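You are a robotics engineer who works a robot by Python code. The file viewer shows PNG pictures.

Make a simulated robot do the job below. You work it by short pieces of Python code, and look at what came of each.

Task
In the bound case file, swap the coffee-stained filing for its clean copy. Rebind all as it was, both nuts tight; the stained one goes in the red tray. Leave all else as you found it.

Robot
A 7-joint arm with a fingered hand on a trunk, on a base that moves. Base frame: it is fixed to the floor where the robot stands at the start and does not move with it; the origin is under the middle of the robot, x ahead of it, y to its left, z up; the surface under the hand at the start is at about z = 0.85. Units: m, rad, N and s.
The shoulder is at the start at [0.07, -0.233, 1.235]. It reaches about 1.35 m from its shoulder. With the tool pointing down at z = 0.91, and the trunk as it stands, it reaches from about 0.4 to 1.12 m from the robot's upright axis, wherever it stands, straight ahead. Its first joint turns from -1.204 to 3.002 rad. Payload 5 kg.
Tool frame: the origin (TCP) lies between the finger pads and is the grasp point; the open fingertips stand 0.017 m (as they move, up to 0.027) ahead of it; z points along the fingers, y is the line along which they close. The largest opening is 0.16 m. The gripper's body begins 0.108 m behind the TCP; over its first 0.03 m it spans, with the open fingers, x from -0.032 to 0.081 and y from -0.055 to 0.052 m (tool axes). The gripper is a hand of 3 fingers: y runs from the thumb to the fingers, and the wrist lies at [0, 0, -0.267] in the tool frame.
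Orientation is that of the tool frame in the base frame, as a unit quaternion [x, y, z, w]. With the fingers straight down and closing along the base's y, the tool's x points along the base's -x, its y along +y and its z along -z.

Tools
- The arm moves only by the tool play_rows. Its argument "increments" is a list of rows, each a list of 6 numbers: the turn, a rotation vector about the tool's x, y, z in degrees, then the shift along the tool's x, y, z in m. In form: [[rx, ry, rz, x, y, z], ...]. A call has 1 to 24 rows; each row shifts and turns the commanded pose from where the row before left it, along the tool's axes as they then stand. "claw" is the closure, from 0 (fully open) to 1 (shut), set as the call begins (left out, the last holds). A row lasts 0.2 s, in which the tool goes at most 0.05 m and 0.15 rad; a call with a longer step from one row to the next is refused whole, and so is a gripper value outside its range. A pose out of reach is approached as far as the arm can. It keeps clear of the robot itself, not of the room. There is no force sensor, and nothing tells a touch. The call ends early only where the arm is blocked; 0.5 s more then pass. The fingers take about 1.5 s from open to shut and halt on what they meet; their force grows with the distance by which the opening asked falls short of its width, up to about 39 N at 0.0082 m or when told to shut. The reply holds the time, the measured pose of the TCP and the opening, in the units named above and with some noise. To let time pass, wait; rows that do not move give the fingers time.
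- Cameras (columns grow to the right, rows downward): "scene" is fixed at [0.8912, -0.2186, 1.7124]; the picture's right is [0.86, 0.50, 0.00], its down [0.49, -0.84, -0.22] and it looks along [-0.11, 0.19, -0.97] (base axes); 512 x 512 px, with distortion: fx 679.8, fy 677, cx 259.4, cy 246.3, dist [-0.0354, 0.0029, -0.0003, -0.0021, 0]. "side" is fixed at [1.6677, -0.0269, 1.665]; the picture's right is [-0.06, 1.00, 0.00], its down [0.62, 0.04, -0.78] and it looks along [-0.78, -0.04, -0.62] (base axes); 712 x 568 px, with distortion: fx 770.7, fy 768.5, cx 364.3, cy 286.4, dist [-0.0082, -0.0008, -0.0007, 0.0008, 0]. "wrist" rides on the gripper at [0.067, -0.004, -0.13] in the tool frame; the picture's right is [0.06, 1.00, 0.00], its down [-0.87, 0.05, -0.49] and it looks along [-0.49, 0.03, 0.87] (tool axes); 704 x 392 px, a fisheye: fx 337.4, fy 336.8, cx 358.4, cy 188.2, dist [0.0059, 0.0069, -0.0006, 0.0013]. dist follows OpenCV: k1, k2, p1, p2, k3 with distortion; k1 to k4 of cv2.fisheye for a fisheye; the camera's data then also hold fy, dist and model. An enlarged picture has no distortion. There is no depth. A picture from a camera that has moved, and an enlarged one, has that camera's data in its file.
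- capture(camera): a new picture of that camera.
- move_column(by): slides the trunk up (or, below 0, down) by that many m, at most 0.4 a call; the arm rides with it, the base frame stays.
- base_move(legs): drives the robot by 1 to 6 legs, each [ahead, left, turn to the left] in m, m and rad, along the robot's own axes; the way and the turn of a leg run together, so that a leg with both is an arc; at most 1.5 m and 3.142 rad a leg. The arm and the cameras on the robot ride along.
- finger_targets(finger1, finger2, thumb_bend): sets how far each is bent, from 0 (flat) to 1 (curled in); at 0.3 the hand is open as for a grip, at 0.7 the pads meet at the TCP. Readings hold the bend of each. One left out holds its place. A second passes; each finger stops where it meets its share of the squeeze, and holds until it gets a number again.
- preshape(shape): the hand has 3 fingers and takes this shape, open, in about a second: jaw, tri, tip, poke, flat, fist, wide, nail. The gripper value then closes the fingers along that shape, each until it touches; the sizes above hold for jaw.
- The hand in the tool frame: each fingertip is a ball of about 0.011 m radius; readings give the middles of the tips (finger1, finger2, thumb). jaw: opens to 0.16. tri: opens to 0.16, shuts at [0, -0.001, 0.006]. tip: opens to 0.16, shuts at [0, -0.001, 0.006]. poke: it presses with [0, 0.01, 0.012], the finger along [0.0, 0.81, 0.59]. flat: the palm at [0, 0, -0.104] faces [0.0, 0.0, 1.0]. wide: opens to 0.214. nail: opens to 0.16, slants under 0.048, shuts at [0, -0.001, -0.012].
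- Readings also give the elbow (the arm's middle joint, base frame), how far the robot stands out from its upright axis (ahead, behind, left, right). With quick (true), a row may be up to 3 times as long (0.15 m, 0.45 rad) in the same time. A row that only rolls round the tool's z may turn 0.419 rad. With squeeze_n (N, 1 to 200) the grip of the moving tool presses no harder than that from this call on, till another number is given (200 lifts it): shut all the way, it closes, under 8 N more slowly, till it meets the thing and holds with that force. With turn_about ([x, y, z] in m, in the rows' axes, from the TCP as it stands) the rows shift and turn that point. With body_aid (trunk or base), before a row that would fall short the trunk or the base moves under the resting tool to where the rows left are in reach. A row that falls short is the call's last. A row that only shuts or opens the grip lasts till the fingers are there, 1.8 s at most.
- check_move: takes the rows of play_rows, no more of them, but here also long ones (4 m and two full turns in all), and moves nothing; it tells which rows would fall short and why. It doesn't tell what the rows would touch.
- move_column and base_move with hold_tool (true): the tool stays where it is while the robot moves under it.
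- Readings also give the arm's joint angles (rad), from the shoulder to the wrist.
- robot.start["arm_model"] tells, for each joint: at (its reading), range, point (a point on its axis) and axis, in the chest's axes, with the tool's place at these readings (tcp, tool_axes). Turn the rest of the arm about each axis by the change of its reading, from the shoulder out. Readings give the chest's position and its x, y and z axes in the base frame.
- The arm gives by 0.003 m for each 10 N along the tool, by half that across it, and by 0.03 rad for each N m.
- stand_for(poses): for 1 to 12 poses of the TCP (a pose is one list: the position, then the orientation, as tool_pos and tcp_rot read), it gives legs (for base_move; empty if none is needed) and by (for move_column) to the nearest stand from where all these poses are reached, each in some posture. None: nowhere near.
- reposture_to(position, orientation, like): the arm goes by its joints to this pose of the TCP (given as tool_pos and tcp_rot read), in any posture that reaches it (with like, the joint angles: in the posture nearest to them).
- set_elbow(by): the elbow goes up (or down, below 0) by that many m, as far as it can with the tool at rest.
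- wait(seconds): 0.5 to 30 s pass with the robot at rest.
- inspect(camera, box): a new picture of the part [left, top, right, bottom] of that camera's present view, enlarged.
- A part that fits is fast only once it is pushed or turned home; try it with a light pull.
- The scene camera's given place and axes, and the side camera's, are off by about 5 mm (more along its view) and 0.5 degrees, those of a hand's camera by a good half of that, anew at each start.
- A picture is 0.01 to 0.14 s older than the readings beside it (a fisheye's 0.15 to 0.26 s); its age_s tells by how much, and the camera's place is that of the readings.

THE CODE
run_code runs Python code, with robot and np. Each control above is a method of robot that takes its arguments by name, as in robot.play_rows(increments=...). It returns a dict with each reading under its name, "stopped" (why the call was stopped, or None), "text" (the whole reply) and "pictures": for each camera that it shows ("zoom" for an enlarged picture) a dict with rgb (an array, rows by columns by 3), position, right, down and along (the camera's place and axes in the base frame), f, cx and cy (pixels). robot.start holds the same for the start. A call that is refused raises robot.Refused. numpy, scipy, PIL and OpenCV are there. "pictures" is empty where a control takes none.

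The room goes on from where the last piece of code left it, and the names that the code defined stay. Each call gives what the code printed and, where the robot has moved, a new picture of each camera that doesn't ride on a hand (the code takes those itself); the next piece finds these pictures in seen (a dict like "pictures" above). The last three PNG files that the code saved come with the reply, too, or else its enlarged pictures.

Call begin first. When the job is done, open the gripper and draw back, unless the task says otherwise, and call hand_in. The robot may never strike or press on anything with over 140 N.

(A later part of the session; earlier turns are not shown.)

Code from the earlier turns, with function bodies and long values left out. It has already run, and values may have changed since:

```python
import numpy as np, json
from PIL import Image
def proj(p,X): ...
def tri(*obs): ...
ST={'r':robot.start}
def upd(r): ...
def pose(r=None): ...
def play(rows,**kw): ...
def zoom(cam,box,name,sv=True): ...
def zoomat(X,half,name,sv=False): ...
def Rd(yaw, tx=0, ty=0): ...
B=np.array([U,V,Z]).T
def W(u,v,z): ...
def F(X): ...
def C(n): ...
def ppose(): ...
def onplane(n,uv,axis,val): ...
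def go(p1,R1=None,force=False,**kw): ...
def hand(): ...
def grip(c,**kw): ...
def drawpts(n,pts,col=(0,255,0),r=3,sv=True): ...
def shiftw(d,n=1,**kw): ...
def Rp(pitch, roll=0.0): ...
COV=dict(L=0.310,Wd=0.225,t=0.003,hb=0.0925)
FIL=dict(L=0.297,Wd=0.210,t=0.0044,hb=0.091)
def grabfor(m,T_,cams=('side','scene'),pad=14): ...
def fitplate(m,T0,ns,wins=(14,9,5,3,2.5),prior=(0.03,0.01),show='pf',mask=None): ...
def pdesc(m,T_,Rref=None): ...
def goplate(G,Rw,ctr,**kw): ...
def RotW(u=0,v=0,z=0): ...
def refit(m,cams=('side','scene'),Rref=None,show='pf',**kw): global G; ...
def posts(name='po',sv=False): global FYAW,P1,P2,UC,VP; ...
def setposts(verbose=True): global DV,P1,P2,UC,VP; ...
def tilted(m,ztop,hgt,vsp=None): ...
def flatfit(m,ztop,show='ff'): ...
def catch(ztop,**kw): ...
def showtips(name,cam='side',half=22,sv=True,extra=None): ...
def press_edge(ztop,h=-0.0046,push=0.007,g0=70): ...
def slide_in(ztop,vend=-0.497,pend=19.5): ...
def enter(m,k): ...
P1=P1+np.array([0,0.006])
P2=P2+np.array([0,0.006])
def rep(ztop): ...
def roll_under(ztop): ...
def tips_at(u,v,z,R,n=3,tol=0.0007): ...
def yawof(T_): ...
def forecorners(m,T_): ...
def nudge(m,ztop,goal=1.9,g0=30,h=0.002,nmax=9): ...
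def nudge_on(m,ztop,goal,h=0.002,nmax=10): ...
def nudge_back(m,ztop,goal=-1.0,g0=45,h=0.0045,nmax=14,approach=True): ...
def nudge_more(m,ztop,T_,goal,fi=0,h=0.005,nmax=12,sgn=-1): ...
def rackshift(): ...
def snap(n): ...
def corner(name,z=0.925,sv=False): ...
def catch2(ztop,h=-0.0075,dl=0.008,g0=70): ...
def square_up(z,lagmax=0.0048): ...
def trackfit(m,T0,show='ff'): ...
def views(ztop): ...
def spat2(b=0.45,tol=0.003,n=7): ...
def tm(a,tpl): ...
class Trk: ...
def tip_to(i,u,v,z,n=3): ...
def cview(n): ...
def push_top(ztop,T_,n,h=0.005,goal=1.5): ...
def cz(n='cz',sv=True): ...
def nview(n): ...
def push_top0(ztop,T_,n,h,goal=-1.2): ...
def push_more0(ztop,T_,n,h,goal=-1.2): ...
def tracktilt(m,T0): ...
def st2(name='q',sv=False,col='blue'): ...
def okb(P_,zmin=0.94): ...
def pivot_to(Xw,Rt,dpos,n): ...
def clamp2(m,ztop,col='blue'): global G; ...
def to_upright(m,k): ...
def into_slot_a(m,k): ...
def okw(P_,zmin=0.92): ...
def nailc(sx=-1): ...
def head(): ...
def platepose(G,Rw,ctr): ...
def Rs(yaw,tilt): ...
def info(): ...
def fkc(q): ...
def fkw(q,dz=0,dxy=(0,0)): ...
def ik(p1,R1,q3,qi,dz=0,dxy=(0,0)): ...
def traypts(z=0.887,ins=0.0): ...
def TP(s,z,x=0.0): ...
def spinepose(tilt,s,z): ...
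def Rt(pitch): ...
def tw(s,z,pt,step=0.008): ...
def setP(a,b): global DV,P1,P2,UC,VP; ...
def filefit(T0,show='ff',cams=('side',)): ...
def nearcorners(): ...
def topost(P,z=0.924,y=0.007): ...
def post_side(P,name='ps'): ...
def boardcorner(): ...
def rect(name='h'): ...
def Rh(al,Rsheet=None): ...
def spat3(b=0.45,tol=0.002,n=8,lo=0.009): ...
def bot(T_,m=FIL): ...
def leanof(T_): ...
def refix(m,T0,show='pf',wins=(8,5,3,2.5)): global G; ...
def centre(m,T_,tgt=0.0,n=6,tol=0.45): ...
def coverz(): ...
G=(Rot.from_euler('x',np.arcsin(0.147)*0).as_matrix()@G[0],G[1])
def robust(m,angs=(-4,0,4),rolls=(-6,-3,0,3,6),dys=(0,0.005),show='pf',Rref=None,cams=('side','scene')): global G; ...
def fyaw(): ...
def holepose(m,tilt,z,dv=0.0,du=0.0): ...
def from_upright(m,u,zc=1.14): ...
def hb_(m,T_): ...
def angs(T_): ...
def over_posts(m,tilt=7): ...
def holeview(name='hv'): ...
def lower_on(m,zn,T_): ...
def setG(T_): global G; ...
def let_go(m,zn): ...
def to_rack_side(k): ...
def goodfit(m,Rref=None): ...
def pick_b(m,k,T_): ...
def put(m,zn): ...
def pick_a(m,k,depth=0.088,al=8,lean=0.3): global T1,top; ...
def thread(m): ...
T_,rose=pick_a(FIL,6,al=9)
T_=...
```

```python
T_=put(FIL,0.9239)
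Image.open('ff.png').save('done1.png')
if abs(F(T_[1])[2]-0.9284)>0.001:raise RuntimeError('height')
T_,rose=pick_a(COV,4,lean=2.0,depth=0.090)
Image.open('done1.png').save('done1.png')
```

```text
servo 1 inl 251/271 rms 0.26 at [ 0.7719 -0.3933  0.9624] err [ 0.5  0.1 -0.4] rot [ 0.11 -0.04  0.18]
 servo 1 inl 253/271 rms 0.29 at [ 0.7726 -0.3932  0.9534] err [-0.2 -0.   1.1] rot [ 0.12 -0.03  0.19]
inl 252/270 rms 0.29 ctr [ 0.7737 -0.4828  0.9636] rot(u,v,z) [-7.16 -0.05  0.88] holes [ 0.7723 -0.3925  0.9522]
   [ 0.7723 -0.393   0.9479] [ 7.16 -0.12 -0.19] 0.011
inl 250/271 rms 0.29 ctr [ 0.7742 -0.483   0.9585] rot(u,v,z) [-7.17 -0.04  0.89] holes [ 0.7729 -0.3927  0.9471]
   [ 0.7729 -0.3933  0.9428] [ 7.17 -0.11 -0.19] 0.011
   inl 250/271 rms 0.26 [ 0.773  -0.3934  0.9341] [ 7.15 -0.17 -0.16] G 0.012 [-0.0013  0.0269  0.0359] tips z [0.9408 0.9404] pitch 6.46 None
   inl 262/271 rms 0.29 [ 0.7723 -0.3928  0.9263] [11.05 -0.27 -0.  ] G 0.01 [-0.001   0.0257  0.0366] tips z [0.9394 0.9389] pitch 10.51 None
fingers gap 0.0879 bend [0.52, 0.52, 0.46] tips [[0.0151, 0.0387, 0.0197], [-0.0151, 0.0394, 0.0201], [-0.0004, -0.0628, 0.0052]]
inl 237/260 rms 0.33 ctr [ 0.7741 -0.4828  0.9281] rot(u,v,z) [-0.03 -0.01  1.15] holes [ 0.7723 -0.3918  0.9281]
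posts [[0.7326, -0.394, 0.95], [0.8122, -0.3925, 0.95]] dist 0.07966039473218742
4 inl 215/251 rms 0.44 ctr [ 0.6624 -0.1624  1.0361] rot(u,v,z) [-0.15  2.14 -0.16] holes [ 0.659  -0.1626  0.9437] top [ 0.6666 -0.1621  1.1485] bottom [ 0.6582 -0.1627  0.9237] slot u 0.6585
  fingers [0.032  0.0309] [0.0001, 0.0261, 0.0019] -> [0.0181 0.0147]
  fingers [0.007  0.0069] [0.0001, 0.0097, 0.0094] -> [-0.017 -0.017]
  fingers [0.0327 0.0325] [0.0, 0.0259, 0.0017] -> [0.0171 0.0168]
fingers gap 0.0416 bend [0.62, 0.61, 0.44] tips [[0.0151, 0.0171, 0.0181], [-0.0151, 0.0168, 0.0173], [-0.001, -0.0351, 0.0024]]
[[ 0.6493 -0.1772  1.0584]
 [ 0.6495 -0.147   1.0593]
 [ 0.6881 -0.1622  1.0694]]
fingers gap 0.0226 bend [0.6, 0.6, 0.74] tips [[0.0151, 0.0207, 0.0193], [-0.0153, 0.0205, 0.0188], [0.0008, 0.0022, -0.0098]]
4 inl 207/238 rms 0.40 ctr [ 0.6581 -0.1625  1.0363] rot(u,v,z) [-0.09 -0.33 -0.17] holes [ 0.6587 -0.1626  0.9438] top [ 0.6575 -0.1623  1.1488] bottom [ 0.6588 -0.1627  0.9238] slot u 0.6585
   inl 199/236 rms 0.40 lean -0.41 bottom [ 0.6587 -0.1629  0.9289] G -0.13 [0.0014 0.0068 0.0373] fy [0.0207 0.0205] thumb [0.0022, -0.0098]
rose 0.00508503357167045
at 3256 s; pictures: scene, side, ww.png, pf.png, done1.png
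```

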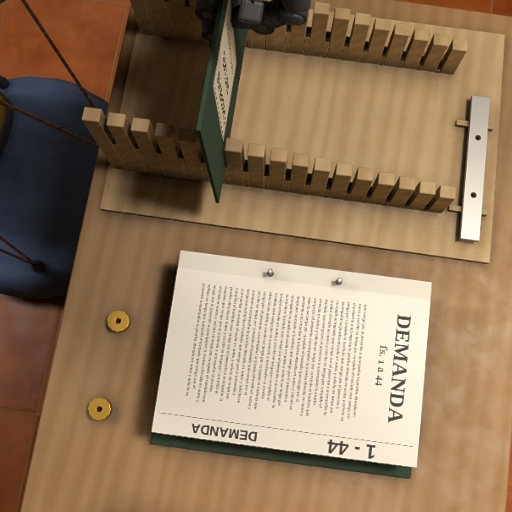

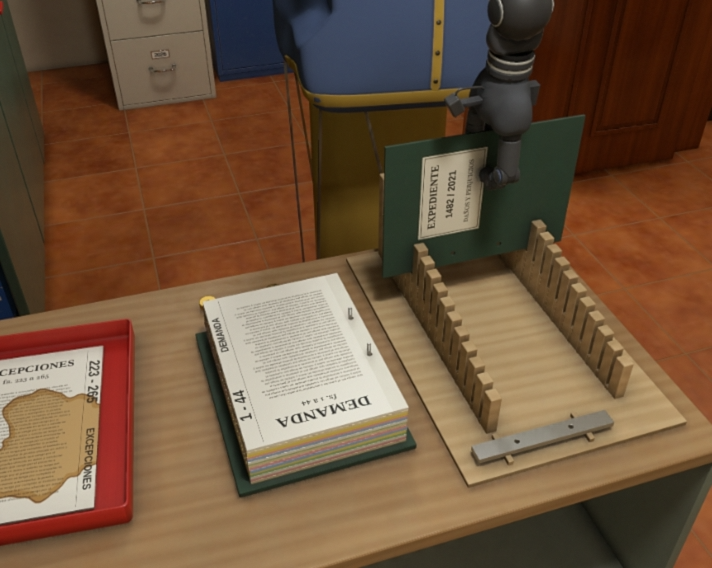

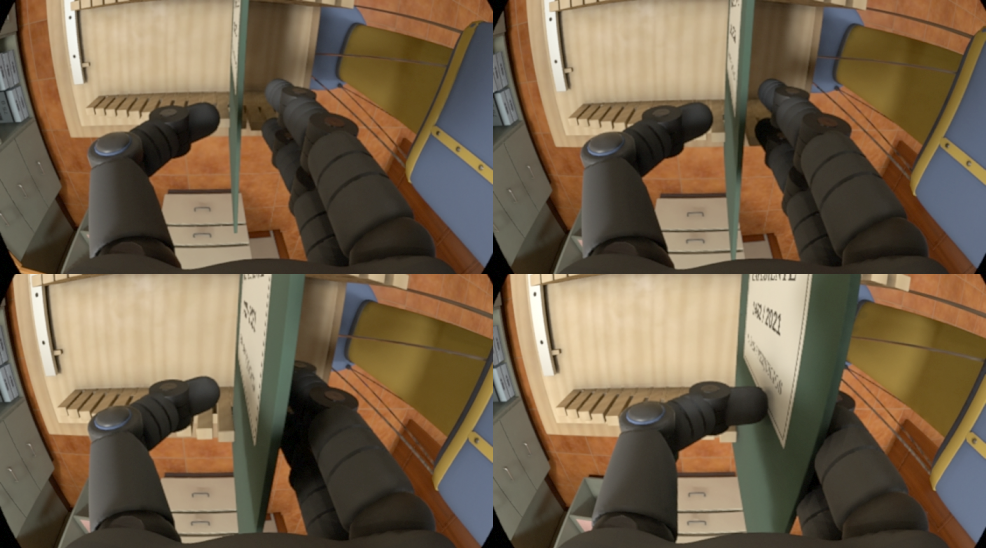

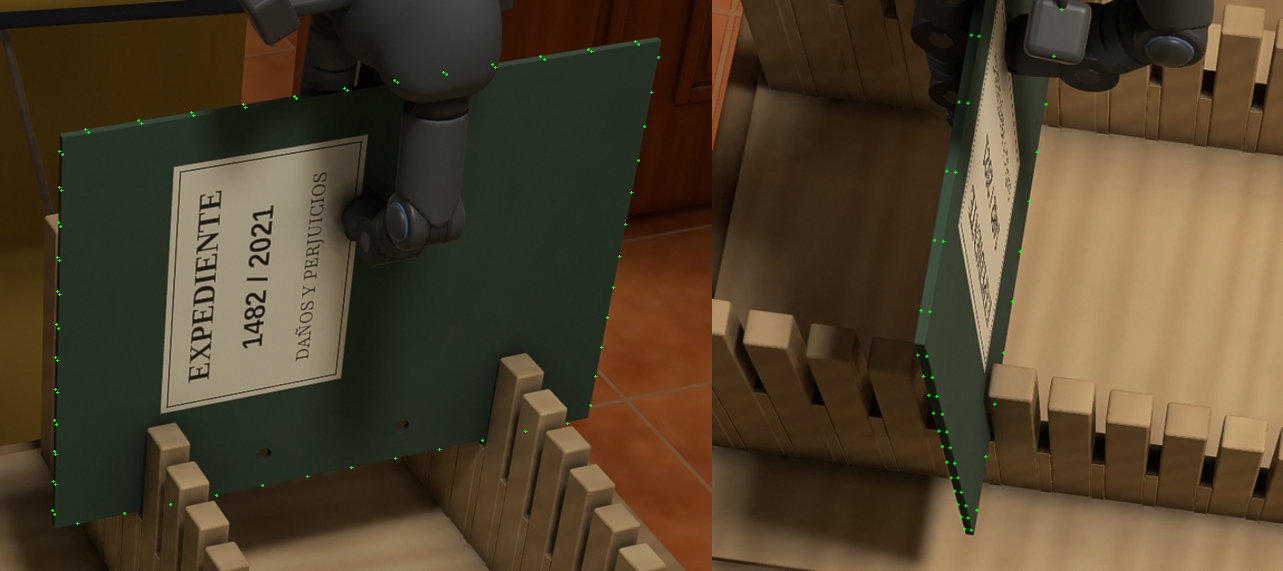

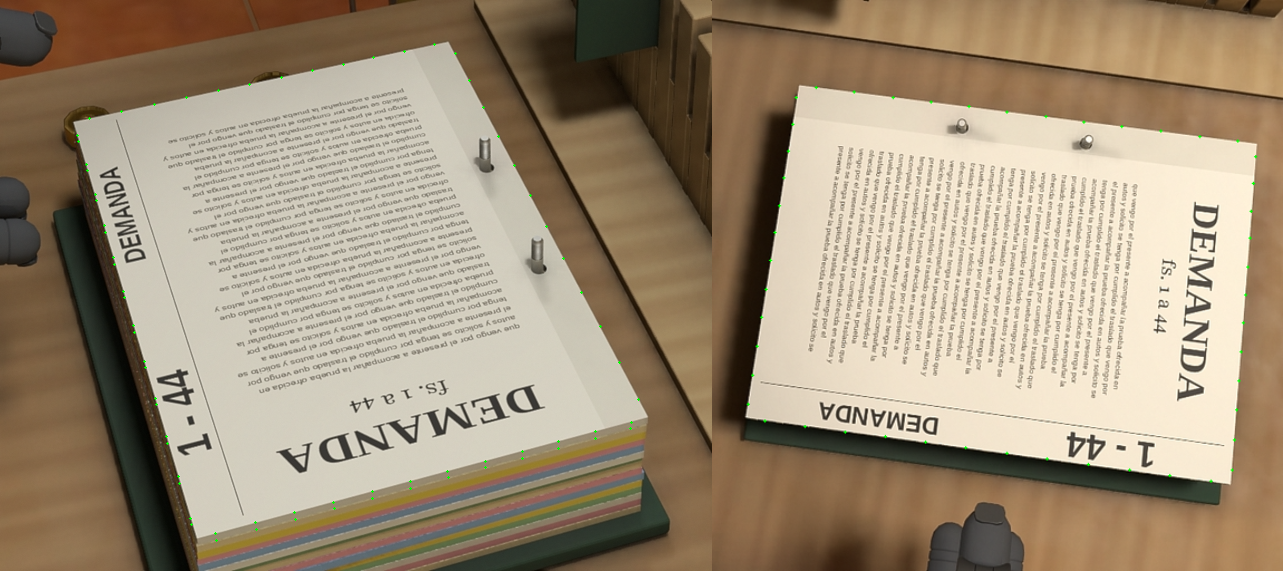

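```python
T_=pick_b(COV,4,T_)
Rw,ctr=holepose(COV,7,0.972);goplate(G,Rw,ctr,step=0.008,astep=0.04,verbose=False)
T_,ok=over_posts(COV);holeview('hv0');print(COV)
```

```text
inl 205/236 rms 0.41 lean -0.59 bottom [ 0.6588 -0.1634  0.939 ] G -0.134 [-0.0002  0.0066  0.0381] fy [0.0207 0.0205] thumb [0.0022, -0.0098]
   inl 208/235 rms 0.43 lean -0.16 bottom [ 0.6584 -0.1639  0.9521] G -0.126 [0.0002 0.0072 0.0374] fy [0.022  0.0222] thumb [0.0022, -0.0098]
   inl 210/240 rms 0.42 lean -0.26 bottom [ 0.6583 -0.1636  0.9642] G -0.126 [0.0005 0.0074 0.0372] fy [0.022  0.0222] thumb [0.0025, -0.0111]
   inl 209/236 rms 0.43 lean -0.09 bottom [ 0.6582 -0.1636  0.9767] G -0.123 [-0.0003  0.0076  0.038 ] fy [0.022  0.0222] thumb [0.0022, -0.0111]
   inl 205/235 rms 0.42 lean -0.07 bottom [ 0.6582 -0.1629  0.9881] G -0.123 [0.0014 0.008  0.0377] fy [0.022  0.0222] thumb [0.0025, -0.0106]
fingers gap 0.026 bend [0.56, 0.56, 0.82] tips [[0.0147, 0.0293, 0.0196], [-0.0153, 0.0287, 0.0201], [0.0, 0.0084, -0.0118]]
fingers gap 0.0264 bend [0.56, 0.56, 0.82] tips [[0.0147, 0.0293, 0.0196], [-0.0153, 0.0287, 0.0201], [-0.0002, 0.0085, -0.0126]]
poor inl 217/275 rms 0.40
inl 219/276 rms 0.39 ctr [ 0.7746 -0.4882  1.0084] rot(u,v,z) [-14.16  -0.06   1.19] holes [ 0.7727 -0.3985  0.9858] G [ 1.9 -0.1  0.4] [-0.002   0.0174  0.0393]
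 servo 1 inl 228/272 rms 0.47 at [ 0.7718 -0.3932  0.9623] err [ 0.6 -0.  -0.3] rot [ 0.2   0.27 -0.33]
 servo 2 inl 221/268 rms 0.44 at [ 0.7723 -0.3933  0.9548] err [ 0.1  0.  -0.3] rot [-0.06  0.1   0.15]
{'L': 0.31, 'Wd': 0.225, 't': 0.003, 'hb': 0.0925}
at 3289 s; pictures: scene, side, pf.png, hv0.png
```

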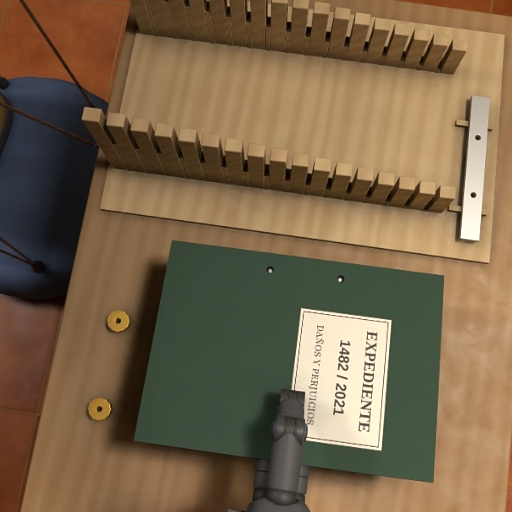

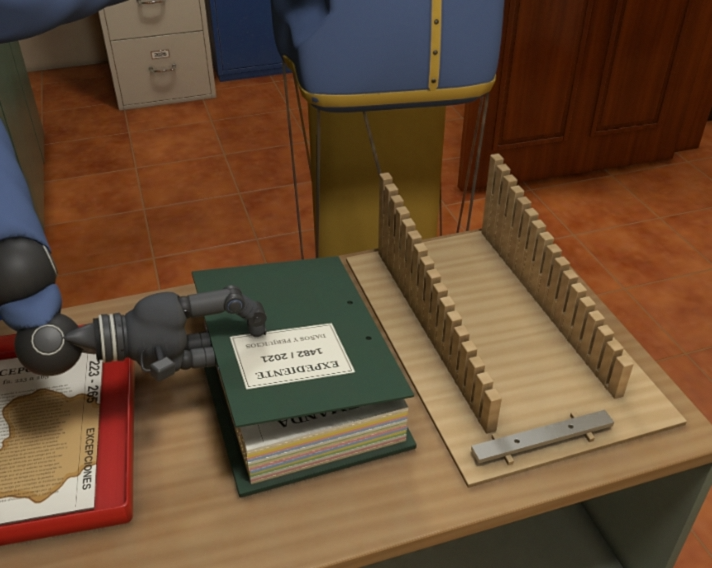

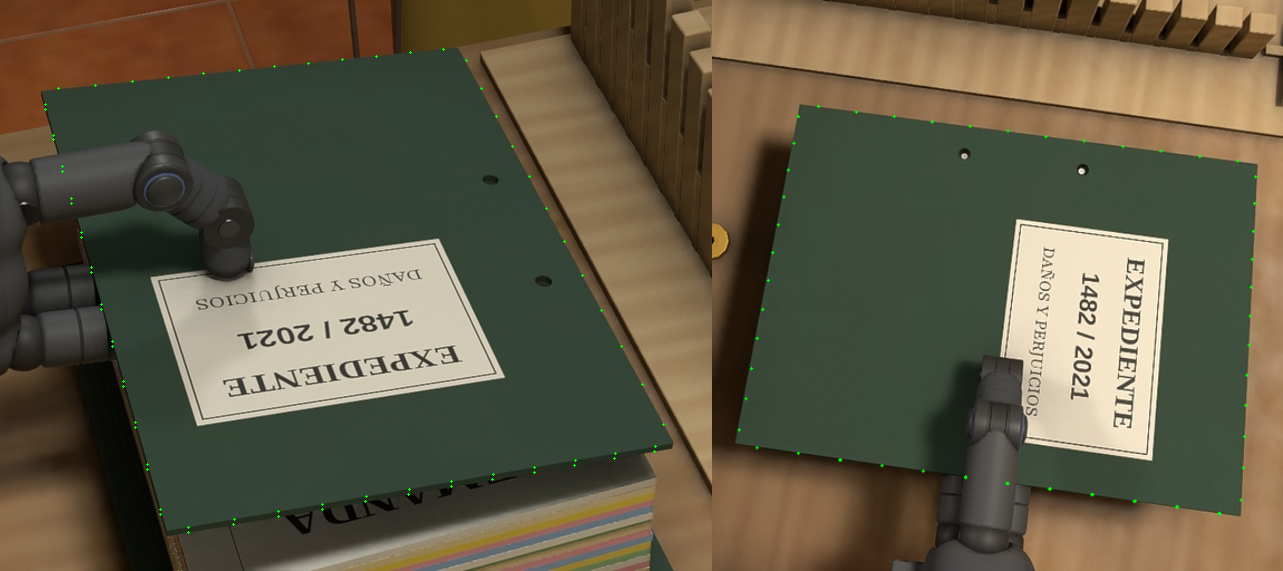

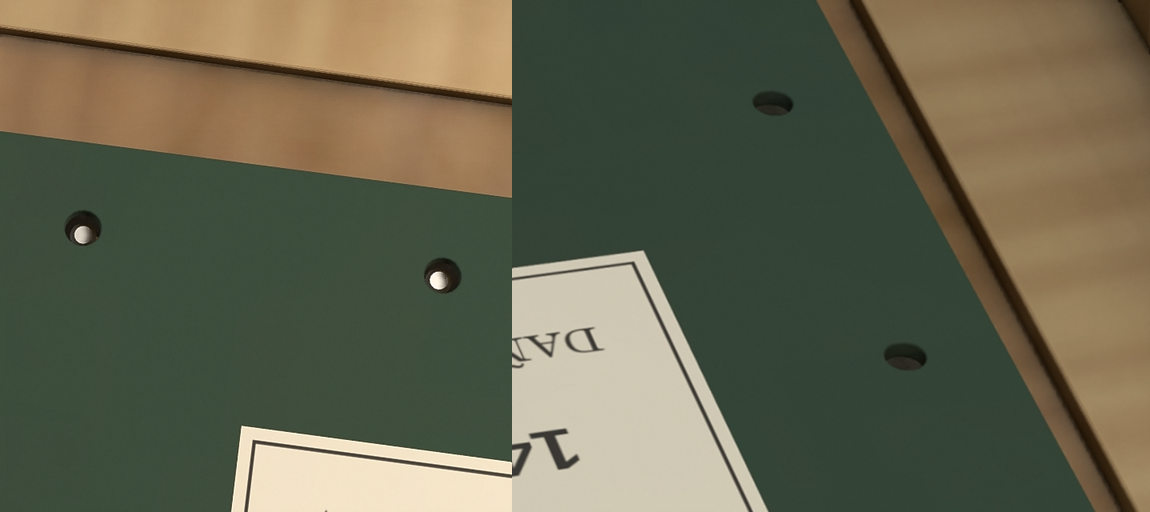

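```python
m=COV;a0=angs(T_)
for i in range(2):
    shiftw([0,0,-0.005],3);T_=refit(m,wins=(8,5,3,2.5));print('  ',hb_(m,T_),angs(T_),np.round(G[0][1,1],3))
holeview('hv1')
if hb_(m,T_)[2]>0.9472 or abs(angs(T_)-a0).max()>1.0:raise RuntimeError('not threaded')
T_=lower_on(m,0.9283,T_);let_go(m,0.9283)
T_=flatfit(m,0.9320);setposts()
c=proj(C('D0'),W(0.925,VP-0.177,0.90))[0];zoom('side',[c[0]-50,c[1]-45,c[0]+50,c[1]+35],'q1',True)
```

```text
inl 214/263 rms 0.45 ctr [ 0.7735 -0.4842  0.9638] rot(u,v,z) [-6.93 -0.16  0.95] holes [ 0.772  -0.3924  0.9527]
   [ 0.772  -0.3928  0.9497] [ 6.92 -0.23 -0.14] -0.031
inl 220/263 rms 0.43 ctr [ 0.7734 -0.4839  0.9582] rot(u,v,z) [-7.05 -0.17  0.94] holes [ 0.7719 -0.3921  0.9469]
   [ 0.7719 -0.3925  0.9439] [ 7.05 -0.24 -0.16] -0.029
   inl 230/268 rms 0.42 [ 0.7715 -0.3932  0.9351] [ 9.47 -0.16 -0.15] G -0.032 [-0.0022  0.0162  0.0401] tips z [0.9442 0.9436] pitch 11.31 None
   inl 217/265 rms 0.39 [ 0.7726 -0.3932  0.9319] [11.39 -0.16 -0.13] G -0.031 [-0.003   0.0168  0.0397] tips z [0.9454 0.9447] pitch 13.15 None
fingers gap 0.0795 bend [0.55, 0.55, 0.46] tips [[0.0155, 0.0313, 0.02], [-0.0147, 0.0316, 0.0205], [0.0002, -0.0608, 0.005]]
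inl 228/260 rms 0.38 ctr [ 0.7748 -0.4841  0.9319] rot(u,v,z) [-0.09  0.2   1.27] holes [ 0.7728 -0.3917  0.9318]
posts [[0.7326, -0.3936, 0.95], [0.8123, -0.3922, 0.95]] dist 0.07976589123845086
at 3313 s; pictures: scene, side, pf.png, ff.png, q1.png
```

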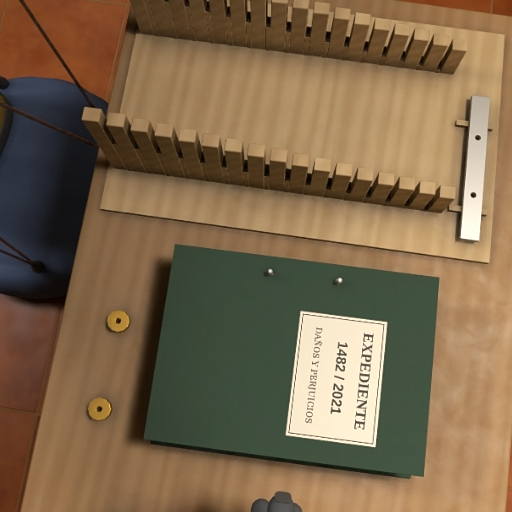

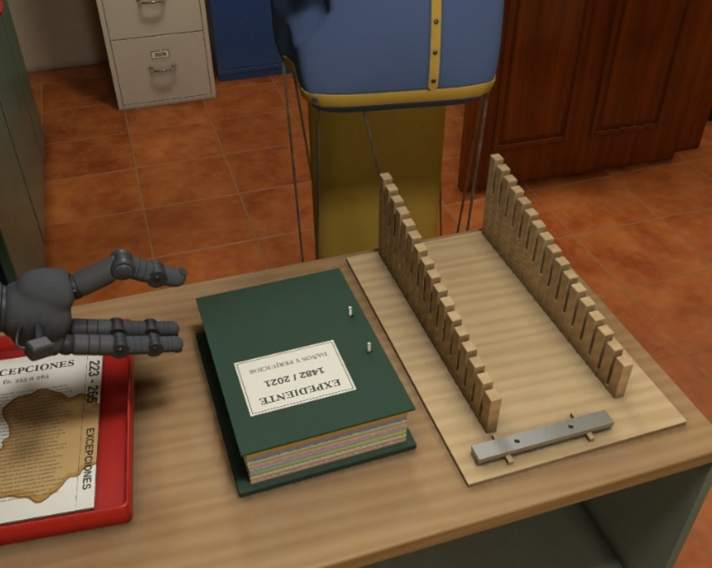

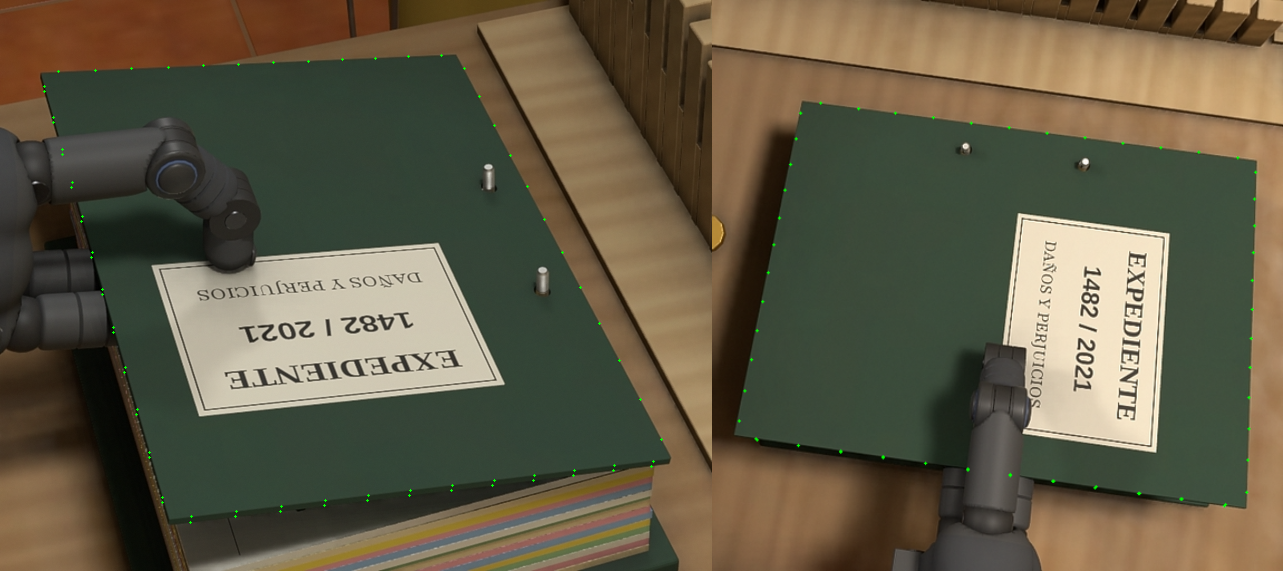

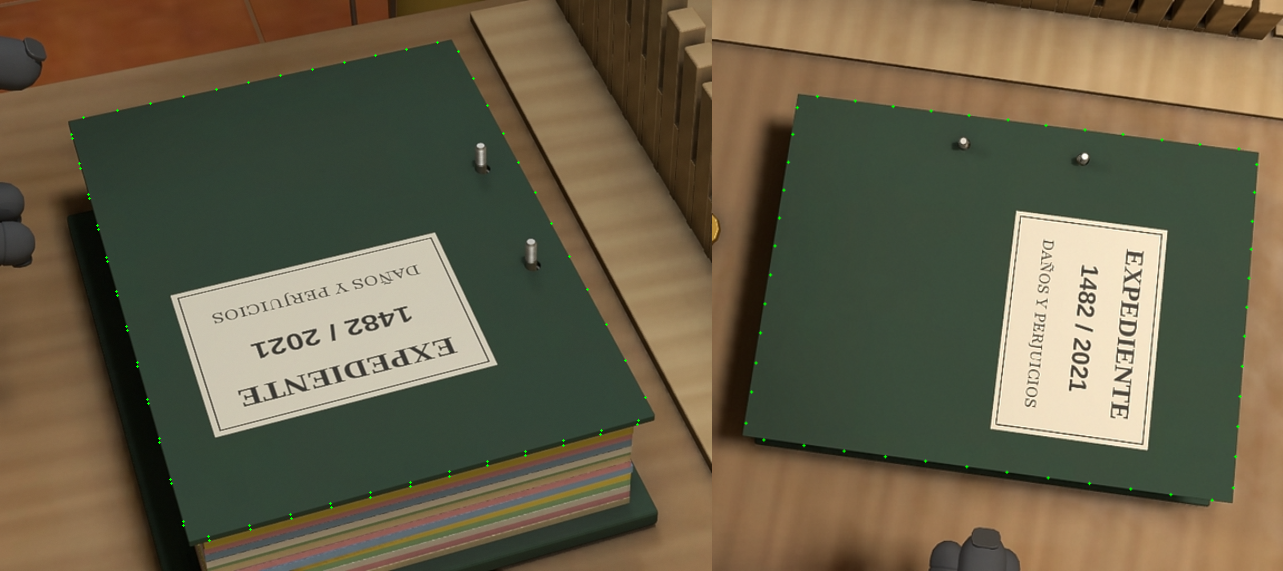

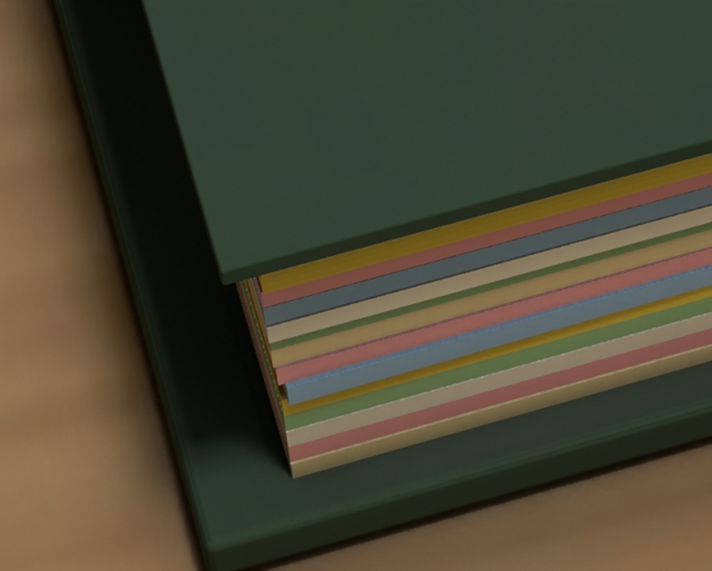

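```python
import linecache
BAR={'L':0.2,'Wd':0.024,'t':0.008,'hb':0.0}
T0=(RotW(z=90.5)@B,W(0.977,-0.203,0.873))
TBr,inf=fitplate(BAR,T0,grabfor(BAR,T0),show='bf');print(inf,pdesc(BAR,TBr,RotW(z=90)@B))
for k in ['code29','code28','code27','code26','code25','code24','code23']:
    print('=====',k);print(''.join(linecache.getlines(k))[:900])
```

```text
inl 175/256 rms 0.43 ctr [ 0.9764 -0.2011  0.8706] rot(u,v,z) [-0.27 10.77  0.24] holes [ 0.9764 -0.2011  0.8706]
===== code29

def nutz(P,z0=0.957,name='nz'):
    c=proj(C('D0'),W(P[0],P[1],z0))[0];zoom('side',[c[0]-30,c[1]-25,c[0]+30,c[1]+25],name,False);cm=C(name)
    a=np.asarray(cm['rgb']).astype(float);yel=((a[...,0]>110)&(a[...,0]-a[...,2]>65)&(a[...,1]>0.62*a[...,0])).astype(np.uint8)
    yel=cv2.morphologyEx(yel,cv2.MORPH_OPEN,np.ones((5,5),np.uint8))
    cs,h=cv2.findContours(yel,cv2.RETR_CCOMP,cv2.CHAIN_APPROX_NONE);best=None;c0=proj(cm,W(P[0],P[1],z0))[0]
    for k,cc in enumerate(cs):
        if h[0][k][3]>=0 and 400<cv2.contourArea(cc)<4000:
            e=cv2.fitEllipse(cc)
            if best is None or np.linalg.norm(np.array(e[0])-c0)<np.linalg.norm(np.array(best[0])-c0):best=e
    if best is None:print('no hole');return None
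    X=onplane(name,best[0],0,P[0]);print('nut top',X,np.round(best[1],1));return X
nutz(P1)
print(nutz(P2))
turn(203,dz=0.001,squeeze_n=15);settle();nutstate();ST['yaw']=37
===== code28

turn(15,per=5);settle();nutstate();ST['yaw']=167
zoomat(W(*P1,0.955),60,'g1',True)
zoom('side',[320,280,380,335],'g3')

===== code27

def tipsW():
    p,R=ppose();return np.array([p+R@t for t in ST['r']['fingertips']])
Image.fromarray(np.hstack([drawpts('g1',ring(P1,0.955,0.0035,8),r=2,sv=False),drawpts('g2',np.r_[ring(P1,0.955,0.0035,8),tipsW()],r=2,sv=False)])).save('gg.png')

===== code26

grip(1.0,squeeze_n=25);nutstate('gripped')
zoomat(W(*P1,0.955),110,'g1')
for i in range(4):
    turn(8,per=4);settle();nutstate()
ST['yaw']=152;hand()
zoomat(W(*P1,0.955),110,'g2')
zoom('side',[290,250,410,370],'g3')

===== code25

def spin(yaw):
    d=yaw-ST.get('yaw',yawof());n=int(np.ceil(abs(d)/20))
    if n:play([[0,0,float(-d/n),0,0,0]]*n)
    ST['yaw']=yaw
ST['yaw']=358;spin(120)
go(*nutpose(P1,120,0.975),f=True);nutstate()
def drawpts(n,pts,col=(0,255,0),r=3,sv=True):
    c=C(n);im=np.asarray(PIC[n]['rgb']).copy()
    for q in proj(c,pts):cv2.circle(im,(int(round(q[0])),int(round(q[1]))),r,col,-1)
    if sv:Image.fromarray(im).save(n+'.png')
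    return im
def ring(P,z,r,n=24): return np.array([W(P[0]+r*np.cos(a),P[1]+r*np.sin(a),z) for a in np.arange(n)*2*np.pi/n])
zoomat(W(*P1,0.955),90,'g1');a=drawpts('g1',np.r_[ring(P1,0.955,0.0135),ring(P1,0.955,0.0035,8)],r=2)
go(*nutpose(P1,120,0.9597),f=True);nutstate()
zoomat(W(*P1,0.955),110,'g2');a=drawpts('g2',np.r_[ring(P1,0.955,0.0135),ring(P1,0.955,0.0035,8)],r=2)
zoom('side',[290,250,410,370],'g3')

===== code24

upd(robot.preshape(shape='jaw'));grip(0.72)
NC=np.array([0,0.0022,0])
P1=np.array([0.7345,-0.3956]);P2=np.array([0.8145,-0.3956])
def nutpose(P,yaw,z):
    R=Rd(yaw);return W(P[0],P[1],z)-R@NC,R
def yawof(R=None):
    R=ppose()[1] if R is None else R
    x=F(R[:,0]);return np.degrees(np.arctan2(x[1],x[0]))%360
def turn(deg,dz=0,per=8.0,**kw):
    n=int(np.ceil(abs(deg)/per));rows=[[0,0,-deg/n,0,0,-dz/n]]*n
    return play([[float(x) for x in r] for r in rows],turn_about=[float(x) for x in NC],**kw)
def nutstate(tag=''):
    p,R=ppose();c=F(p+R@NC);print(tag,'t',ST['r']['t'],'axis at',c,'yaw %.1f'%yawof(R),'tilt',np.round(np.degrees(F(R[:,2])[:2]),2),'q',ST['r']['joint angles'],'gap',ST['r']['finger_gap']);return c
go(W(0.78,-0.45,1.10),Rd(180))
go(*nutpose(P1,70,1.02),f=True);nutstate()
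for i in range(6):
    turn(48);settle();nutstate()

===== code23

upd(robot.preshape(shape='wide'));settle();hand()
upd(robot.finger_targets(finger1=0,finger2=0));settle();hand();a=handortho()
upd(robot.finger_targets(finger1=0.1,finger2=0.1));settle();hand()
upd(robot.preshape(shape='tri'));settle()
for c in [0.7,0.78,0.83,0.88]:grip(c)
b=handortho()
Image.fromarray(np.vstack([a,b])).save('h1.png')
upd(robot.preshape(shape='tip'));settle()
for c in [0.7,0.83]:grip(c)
at 3313 s; pictures: bf.png
```

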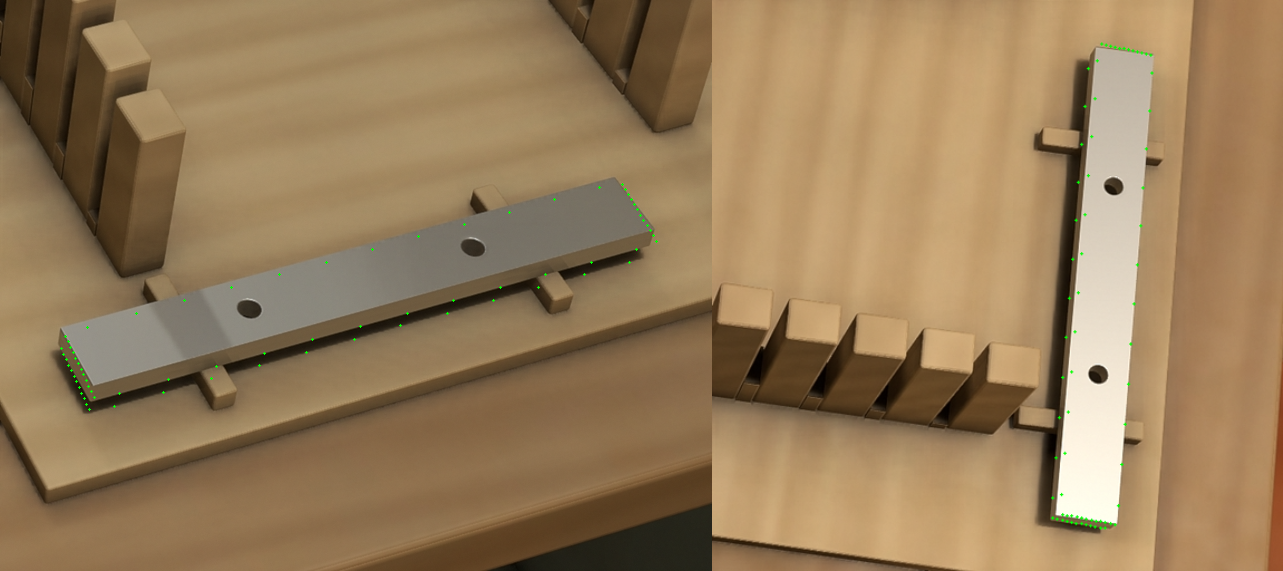

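```python
def tri2(a,b):
    X,e=tri((C(a[0]),a[1]),(C(b[0]),b[1]));return F(X),np.round(np.array(e)*1e3,2)
k=571/512
hA=tri2(('pf_side',(249,308)),('pf_scene',((1098-712)/k,374/k)));hB=tri2(('pf_side',(473,247)),('pf_scene',((1113-712)/k,186/k)))
print(hA,hB,np.linalg.norm(hA[0]-hB[0]))
for uv in [(60,330),(92,386),(615,178),(654,228),(95,400)]:print(uv,np.round(onplane('pf_side',uv,2,hA[0][2]),4))
BC=(hA[0]+hB[0])/2;byaw=np.degrees(np.arctan2(*(hA[0]-hB[0])[[1,0]]))%360;print(BC,byaw)
go(W(0.7745,-0.60,1.06),Rp(45),verbose=False);go(W(0.7745,-0.56,1.10),Rp(80),verbose=False);go(W(0.80,-0.50,1.10),Rd(315),verbose=False)
go(W(0.93,-0.40,1.06),Rd(270),verbose=False)
play([[0]*6],squeeze_n=200);upd(robot.preshape(shape='nail'));grip(0.76,squeeze_n=12)
go(W(BC[0],BC[1],1.0),Rd(byaw));go(W(BC[0],BC[1],0.90),Rd(byaw),step=0.02,f=True)
def barpts(c,yaw,z):
    a=np.radians(yaw);ex=np.array([np.cos(a),np.sin(a)]);ey=np.array([-np.sin(a),np.cos(a)])
    return [W(*(c[:2]+s*ex+t*ey),z) for s in np.linspace(-0.1,0.1,11) for t in(-0.012,0.012)]+[W(*(c[:2]+s*ex),z) for s in(-0.04,0.04)]
zoomat(W(*BC),150,'b1');drawpts('b1',barpts(BC,byaw,BC[2]),r=2)
c=proj(C('D0'),W(*BC))[0];zoom('side',[c[0]-80,c[1]-80,c[0]+80,c[1]+48],'g3')
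```

```text
(array([ 0.975 , -0.2425,  0.8743]), array([0.31, 0.31])) (array([ 0.9747, -0.1626,  0.8738]), array([0.41, 0.41])) 0.07989878151733554
(60, 330) [ 0.9644 -0.3022  0.8743]
(92, 386) [ 0.9874 -0.302   0.8743]
(615, 178) [ 0.9636 -0.1032  0.8743]
(654, 228) [ 0.9863 -0.1029  0.8743]
(95, 400) [ 0.9926 -0.3034  0.8743]
[ 0.9749 -0.2025  0.874 ] 270.2258552971748
nail gap 0.0392 bend [0.65, 0.65, 0.51] tips [[0.0141, 0.0301, -0.0125], [-0.0155, 0.0301, -0.0112], [0.0002, -0.0319, -0.0133]]
t 3327.8 at [ 0.9736 -0.2029  0.9992] err [1.2 0.4 0.8] deg [ 0.16 -0.03  0.15] q [1.869, 0.136, -2.032, 1.353, -1.227, 0.37, -0.529] gap 0.0392
t 3335.8 at [ 0.9744 -0.2033  0.8998] err [0.5 0.8 0.2] deg [ 0.04 -0.27 -0.3 ] n 5 q [1.761, 0.117, -2.075, 1.312, -1.15, 0.302, -0.539] gap 0.0392
at 3336 s; pictures: scene, side, b1.png, g3.png
```

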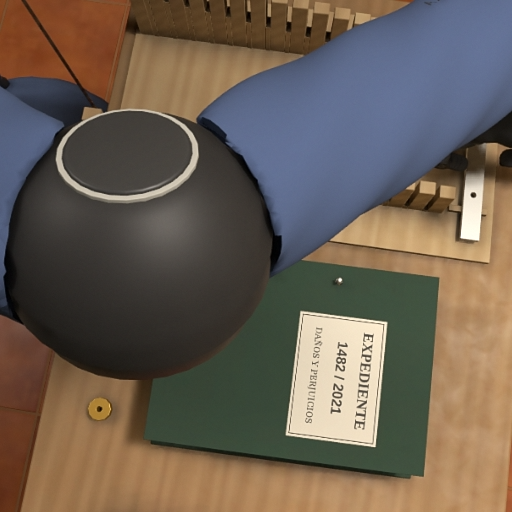

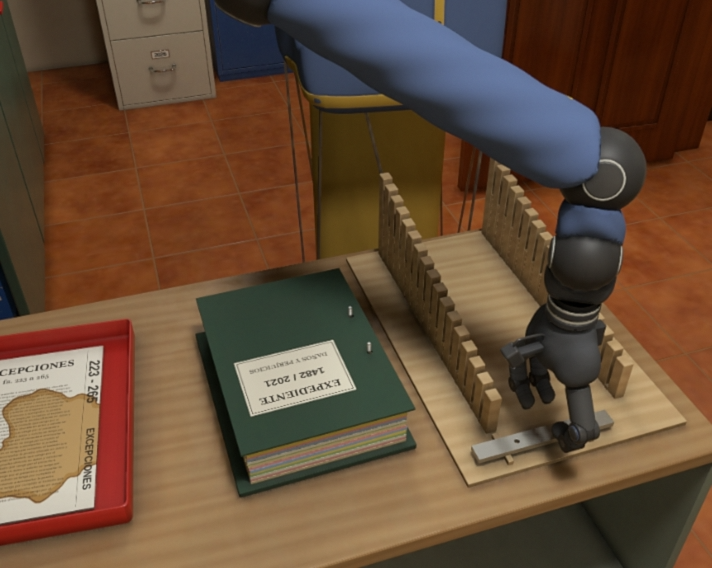

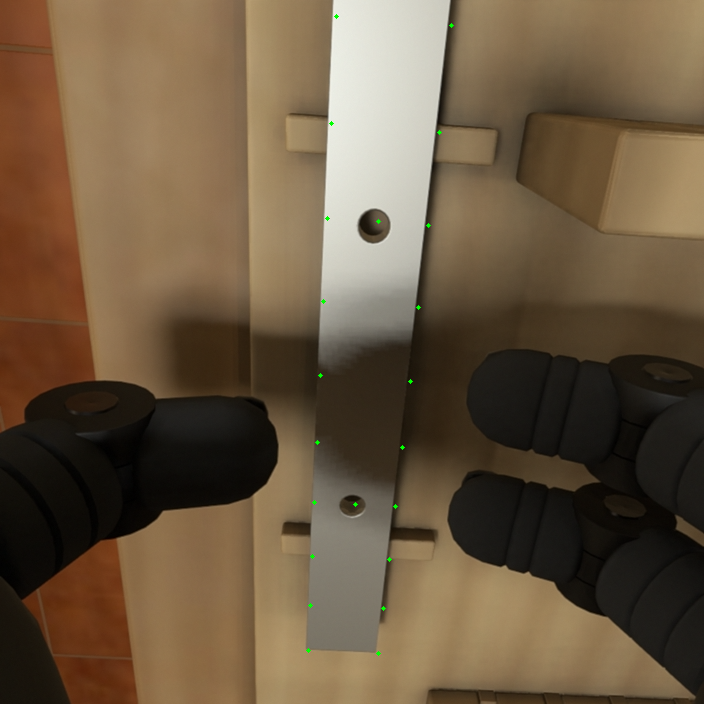

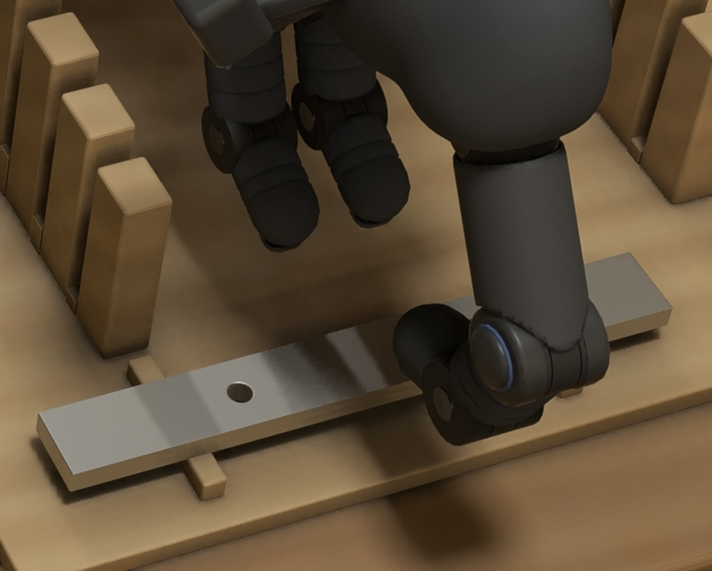

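```python
R_=Rd(byaw)
go(W(BC[0]+0.0005,BC[1],0.870),R_,step=0.006,verbose=False);go(W(BC[0]+0.0005,BC[1],0.8605),R_,step=0.003,f=True);hand()
grip(1.0,squeeze_n=14);print(F(pose()[0]))
c=proj(C('D0'),W(*BC))[0];zoom('side',[c[0]-80,c[1]-70,c[0]+80,c[1]+58],'g2')
shiftw([0,0,0.008],4);hand();shiftw([0,0,0.03],5);hand()
p,R=ppose();zoomat(p,150,'b1',True)
c=proj(C('D0'),p)[0];zoom('side',[c[0]-80,c[1]-70,c[0]+80,c[1]+58],'g3')
```

```text
t 3344.8 at [ 0.976  -0.2026  0.8601] err [-0.7  0.   0.4] deg [-0.02  0.04 -0.05] n 5 q [1.717, 0.108, -2.094, 1.293, -1.115, 0.271, -0.538] gap 0.0392
nail gap 0.0392 bend [0.65, 0.65, 0.51] tips [[0.0141, 0.0301, -0.0125], [-0.0155, 0.0301, -0.0112], [0.0002, -0.0319, -0.0133]]
nail gap 0.0186 bend [0.71, 0.71, 0.55] tips [[0.0146, 0.0197, -0.0127], [-0.0148, 0.0191, -0.0113], [0.0, -0.0225, -0.0144]]
[ 0.9753 -0.2014  0.8614]
nail gap 0.0186 bend [0.71, 0.71, 0.55] tips [[0.0146, 0.0197, -0.0127], [-0.0148, 0.0191, -0.0113], [0.0, -0.0225, -0.0144]]
nail gap 0.0186 bend [0.71, 0.71, 0.55] tips [[0.0146, 0.0197, -0.0127], [-0.0148, 0.0191, -0.0113], [0.0, -0.0225, -0.0144]]
at 3351 s; pictures: scene, side, g2.png, b1.png, g3.png
```

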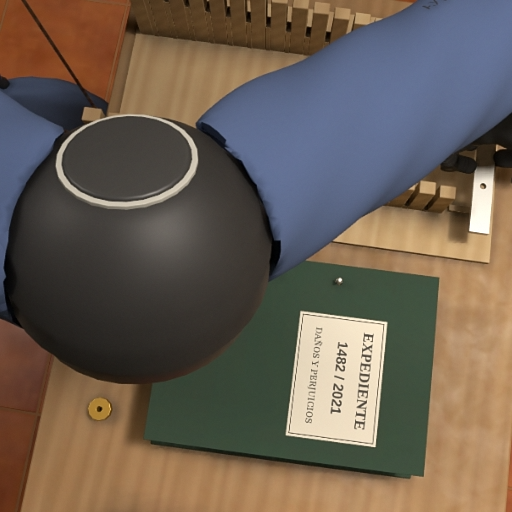

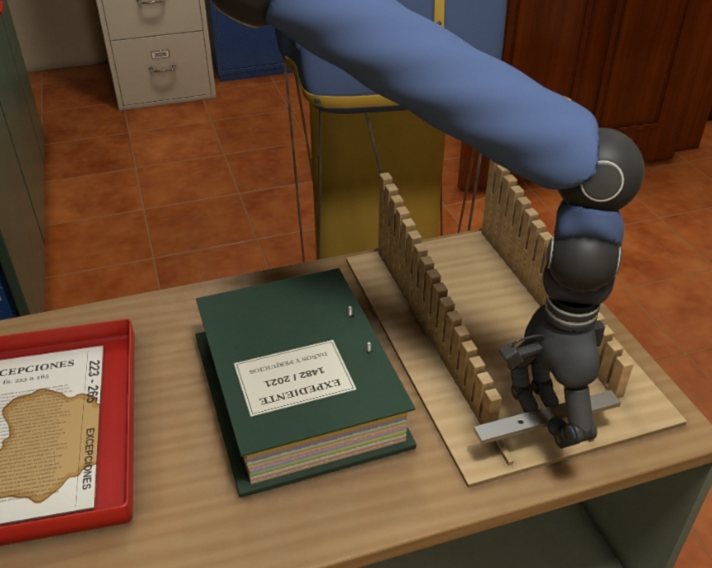

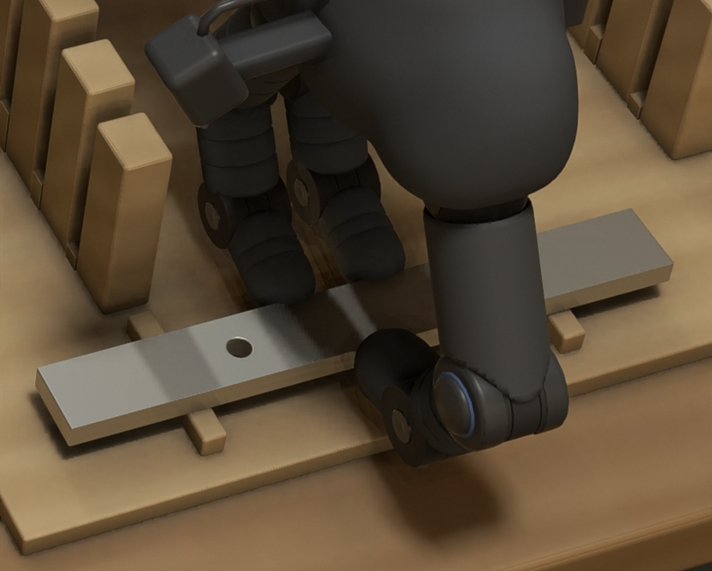

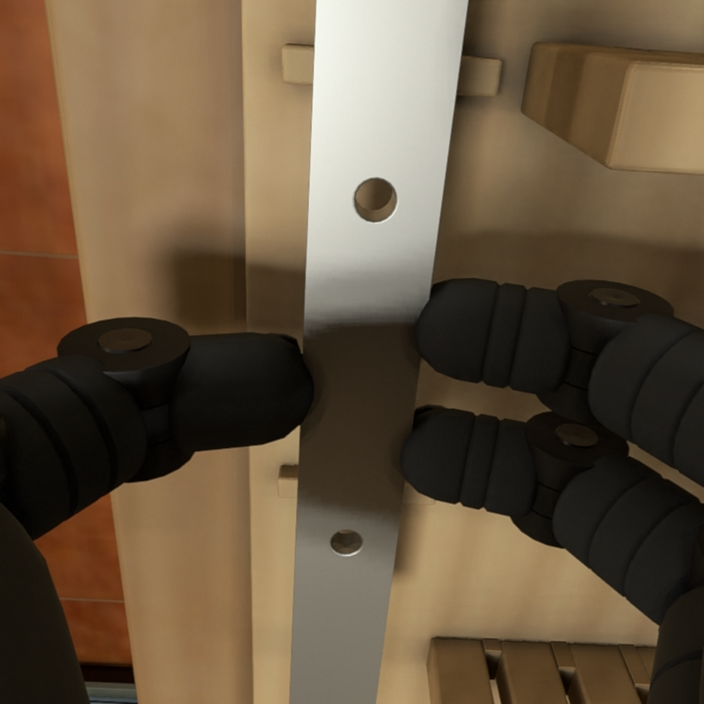

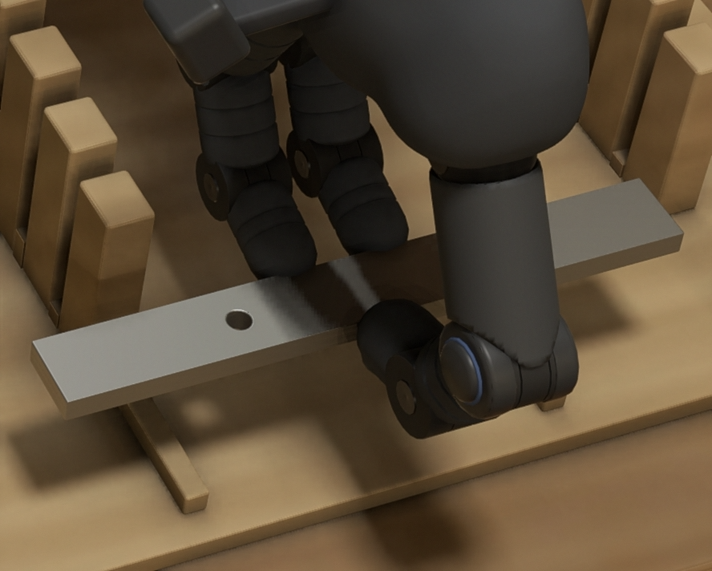

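```python
go(W(BC[0],BC[1],0.985),Rd(byaw),step=0.015,verbose=False)
go(W(0.96,-0.42,0.985),Rd(270),step=0.02,verbose=False)
go(W(0.82,-0.44,0.985),Rd(180+fyaw()),step=0.015,astep=0.08,verbose=False);ST['yaw']=180+fyaw();hand()
RB=Rd(180+fyaw())
go(W(UC,VP-0.022,0.975),RB,step=0.012,verbose=False);go(W(UC,VP-0.022,0.955),RB,step=0.006,f=True)
p,R=ppose();zoomat(p,150,'b1',False);drawpts('b1',[W(*P1,0.95),W(*P2,0.95)],r=2)
c=proj(C('D0'),p)[0];zoom('side',[c[0]-70,c[1]-60,c[0]+70,c[1]+52],'g3',False);drawpts('g3',[W(*P1,0.95),W(*P2,0.95)],r=2)
```

```text
nail gap 0.0184 bend [0.71, 0.71, 0.55] tips [[0.0153, 0.0179, -0.0118], [-0.0146, 0.0178, -0.0117], [0.0, -0.0225, -0.0144]]
t 3365.1 at [ 0.7728 -0.4149  0.9548] err [-0.3 -0.   0.2] deg [ 0.09 -0.04  0.09] n 1 q [1.897, 0.644, -2.063, 1.953, -1.21, 0.129, 1.082] gap 0.0184
at 3365 s; pictures: scene, side, b1.png, g3.png
```

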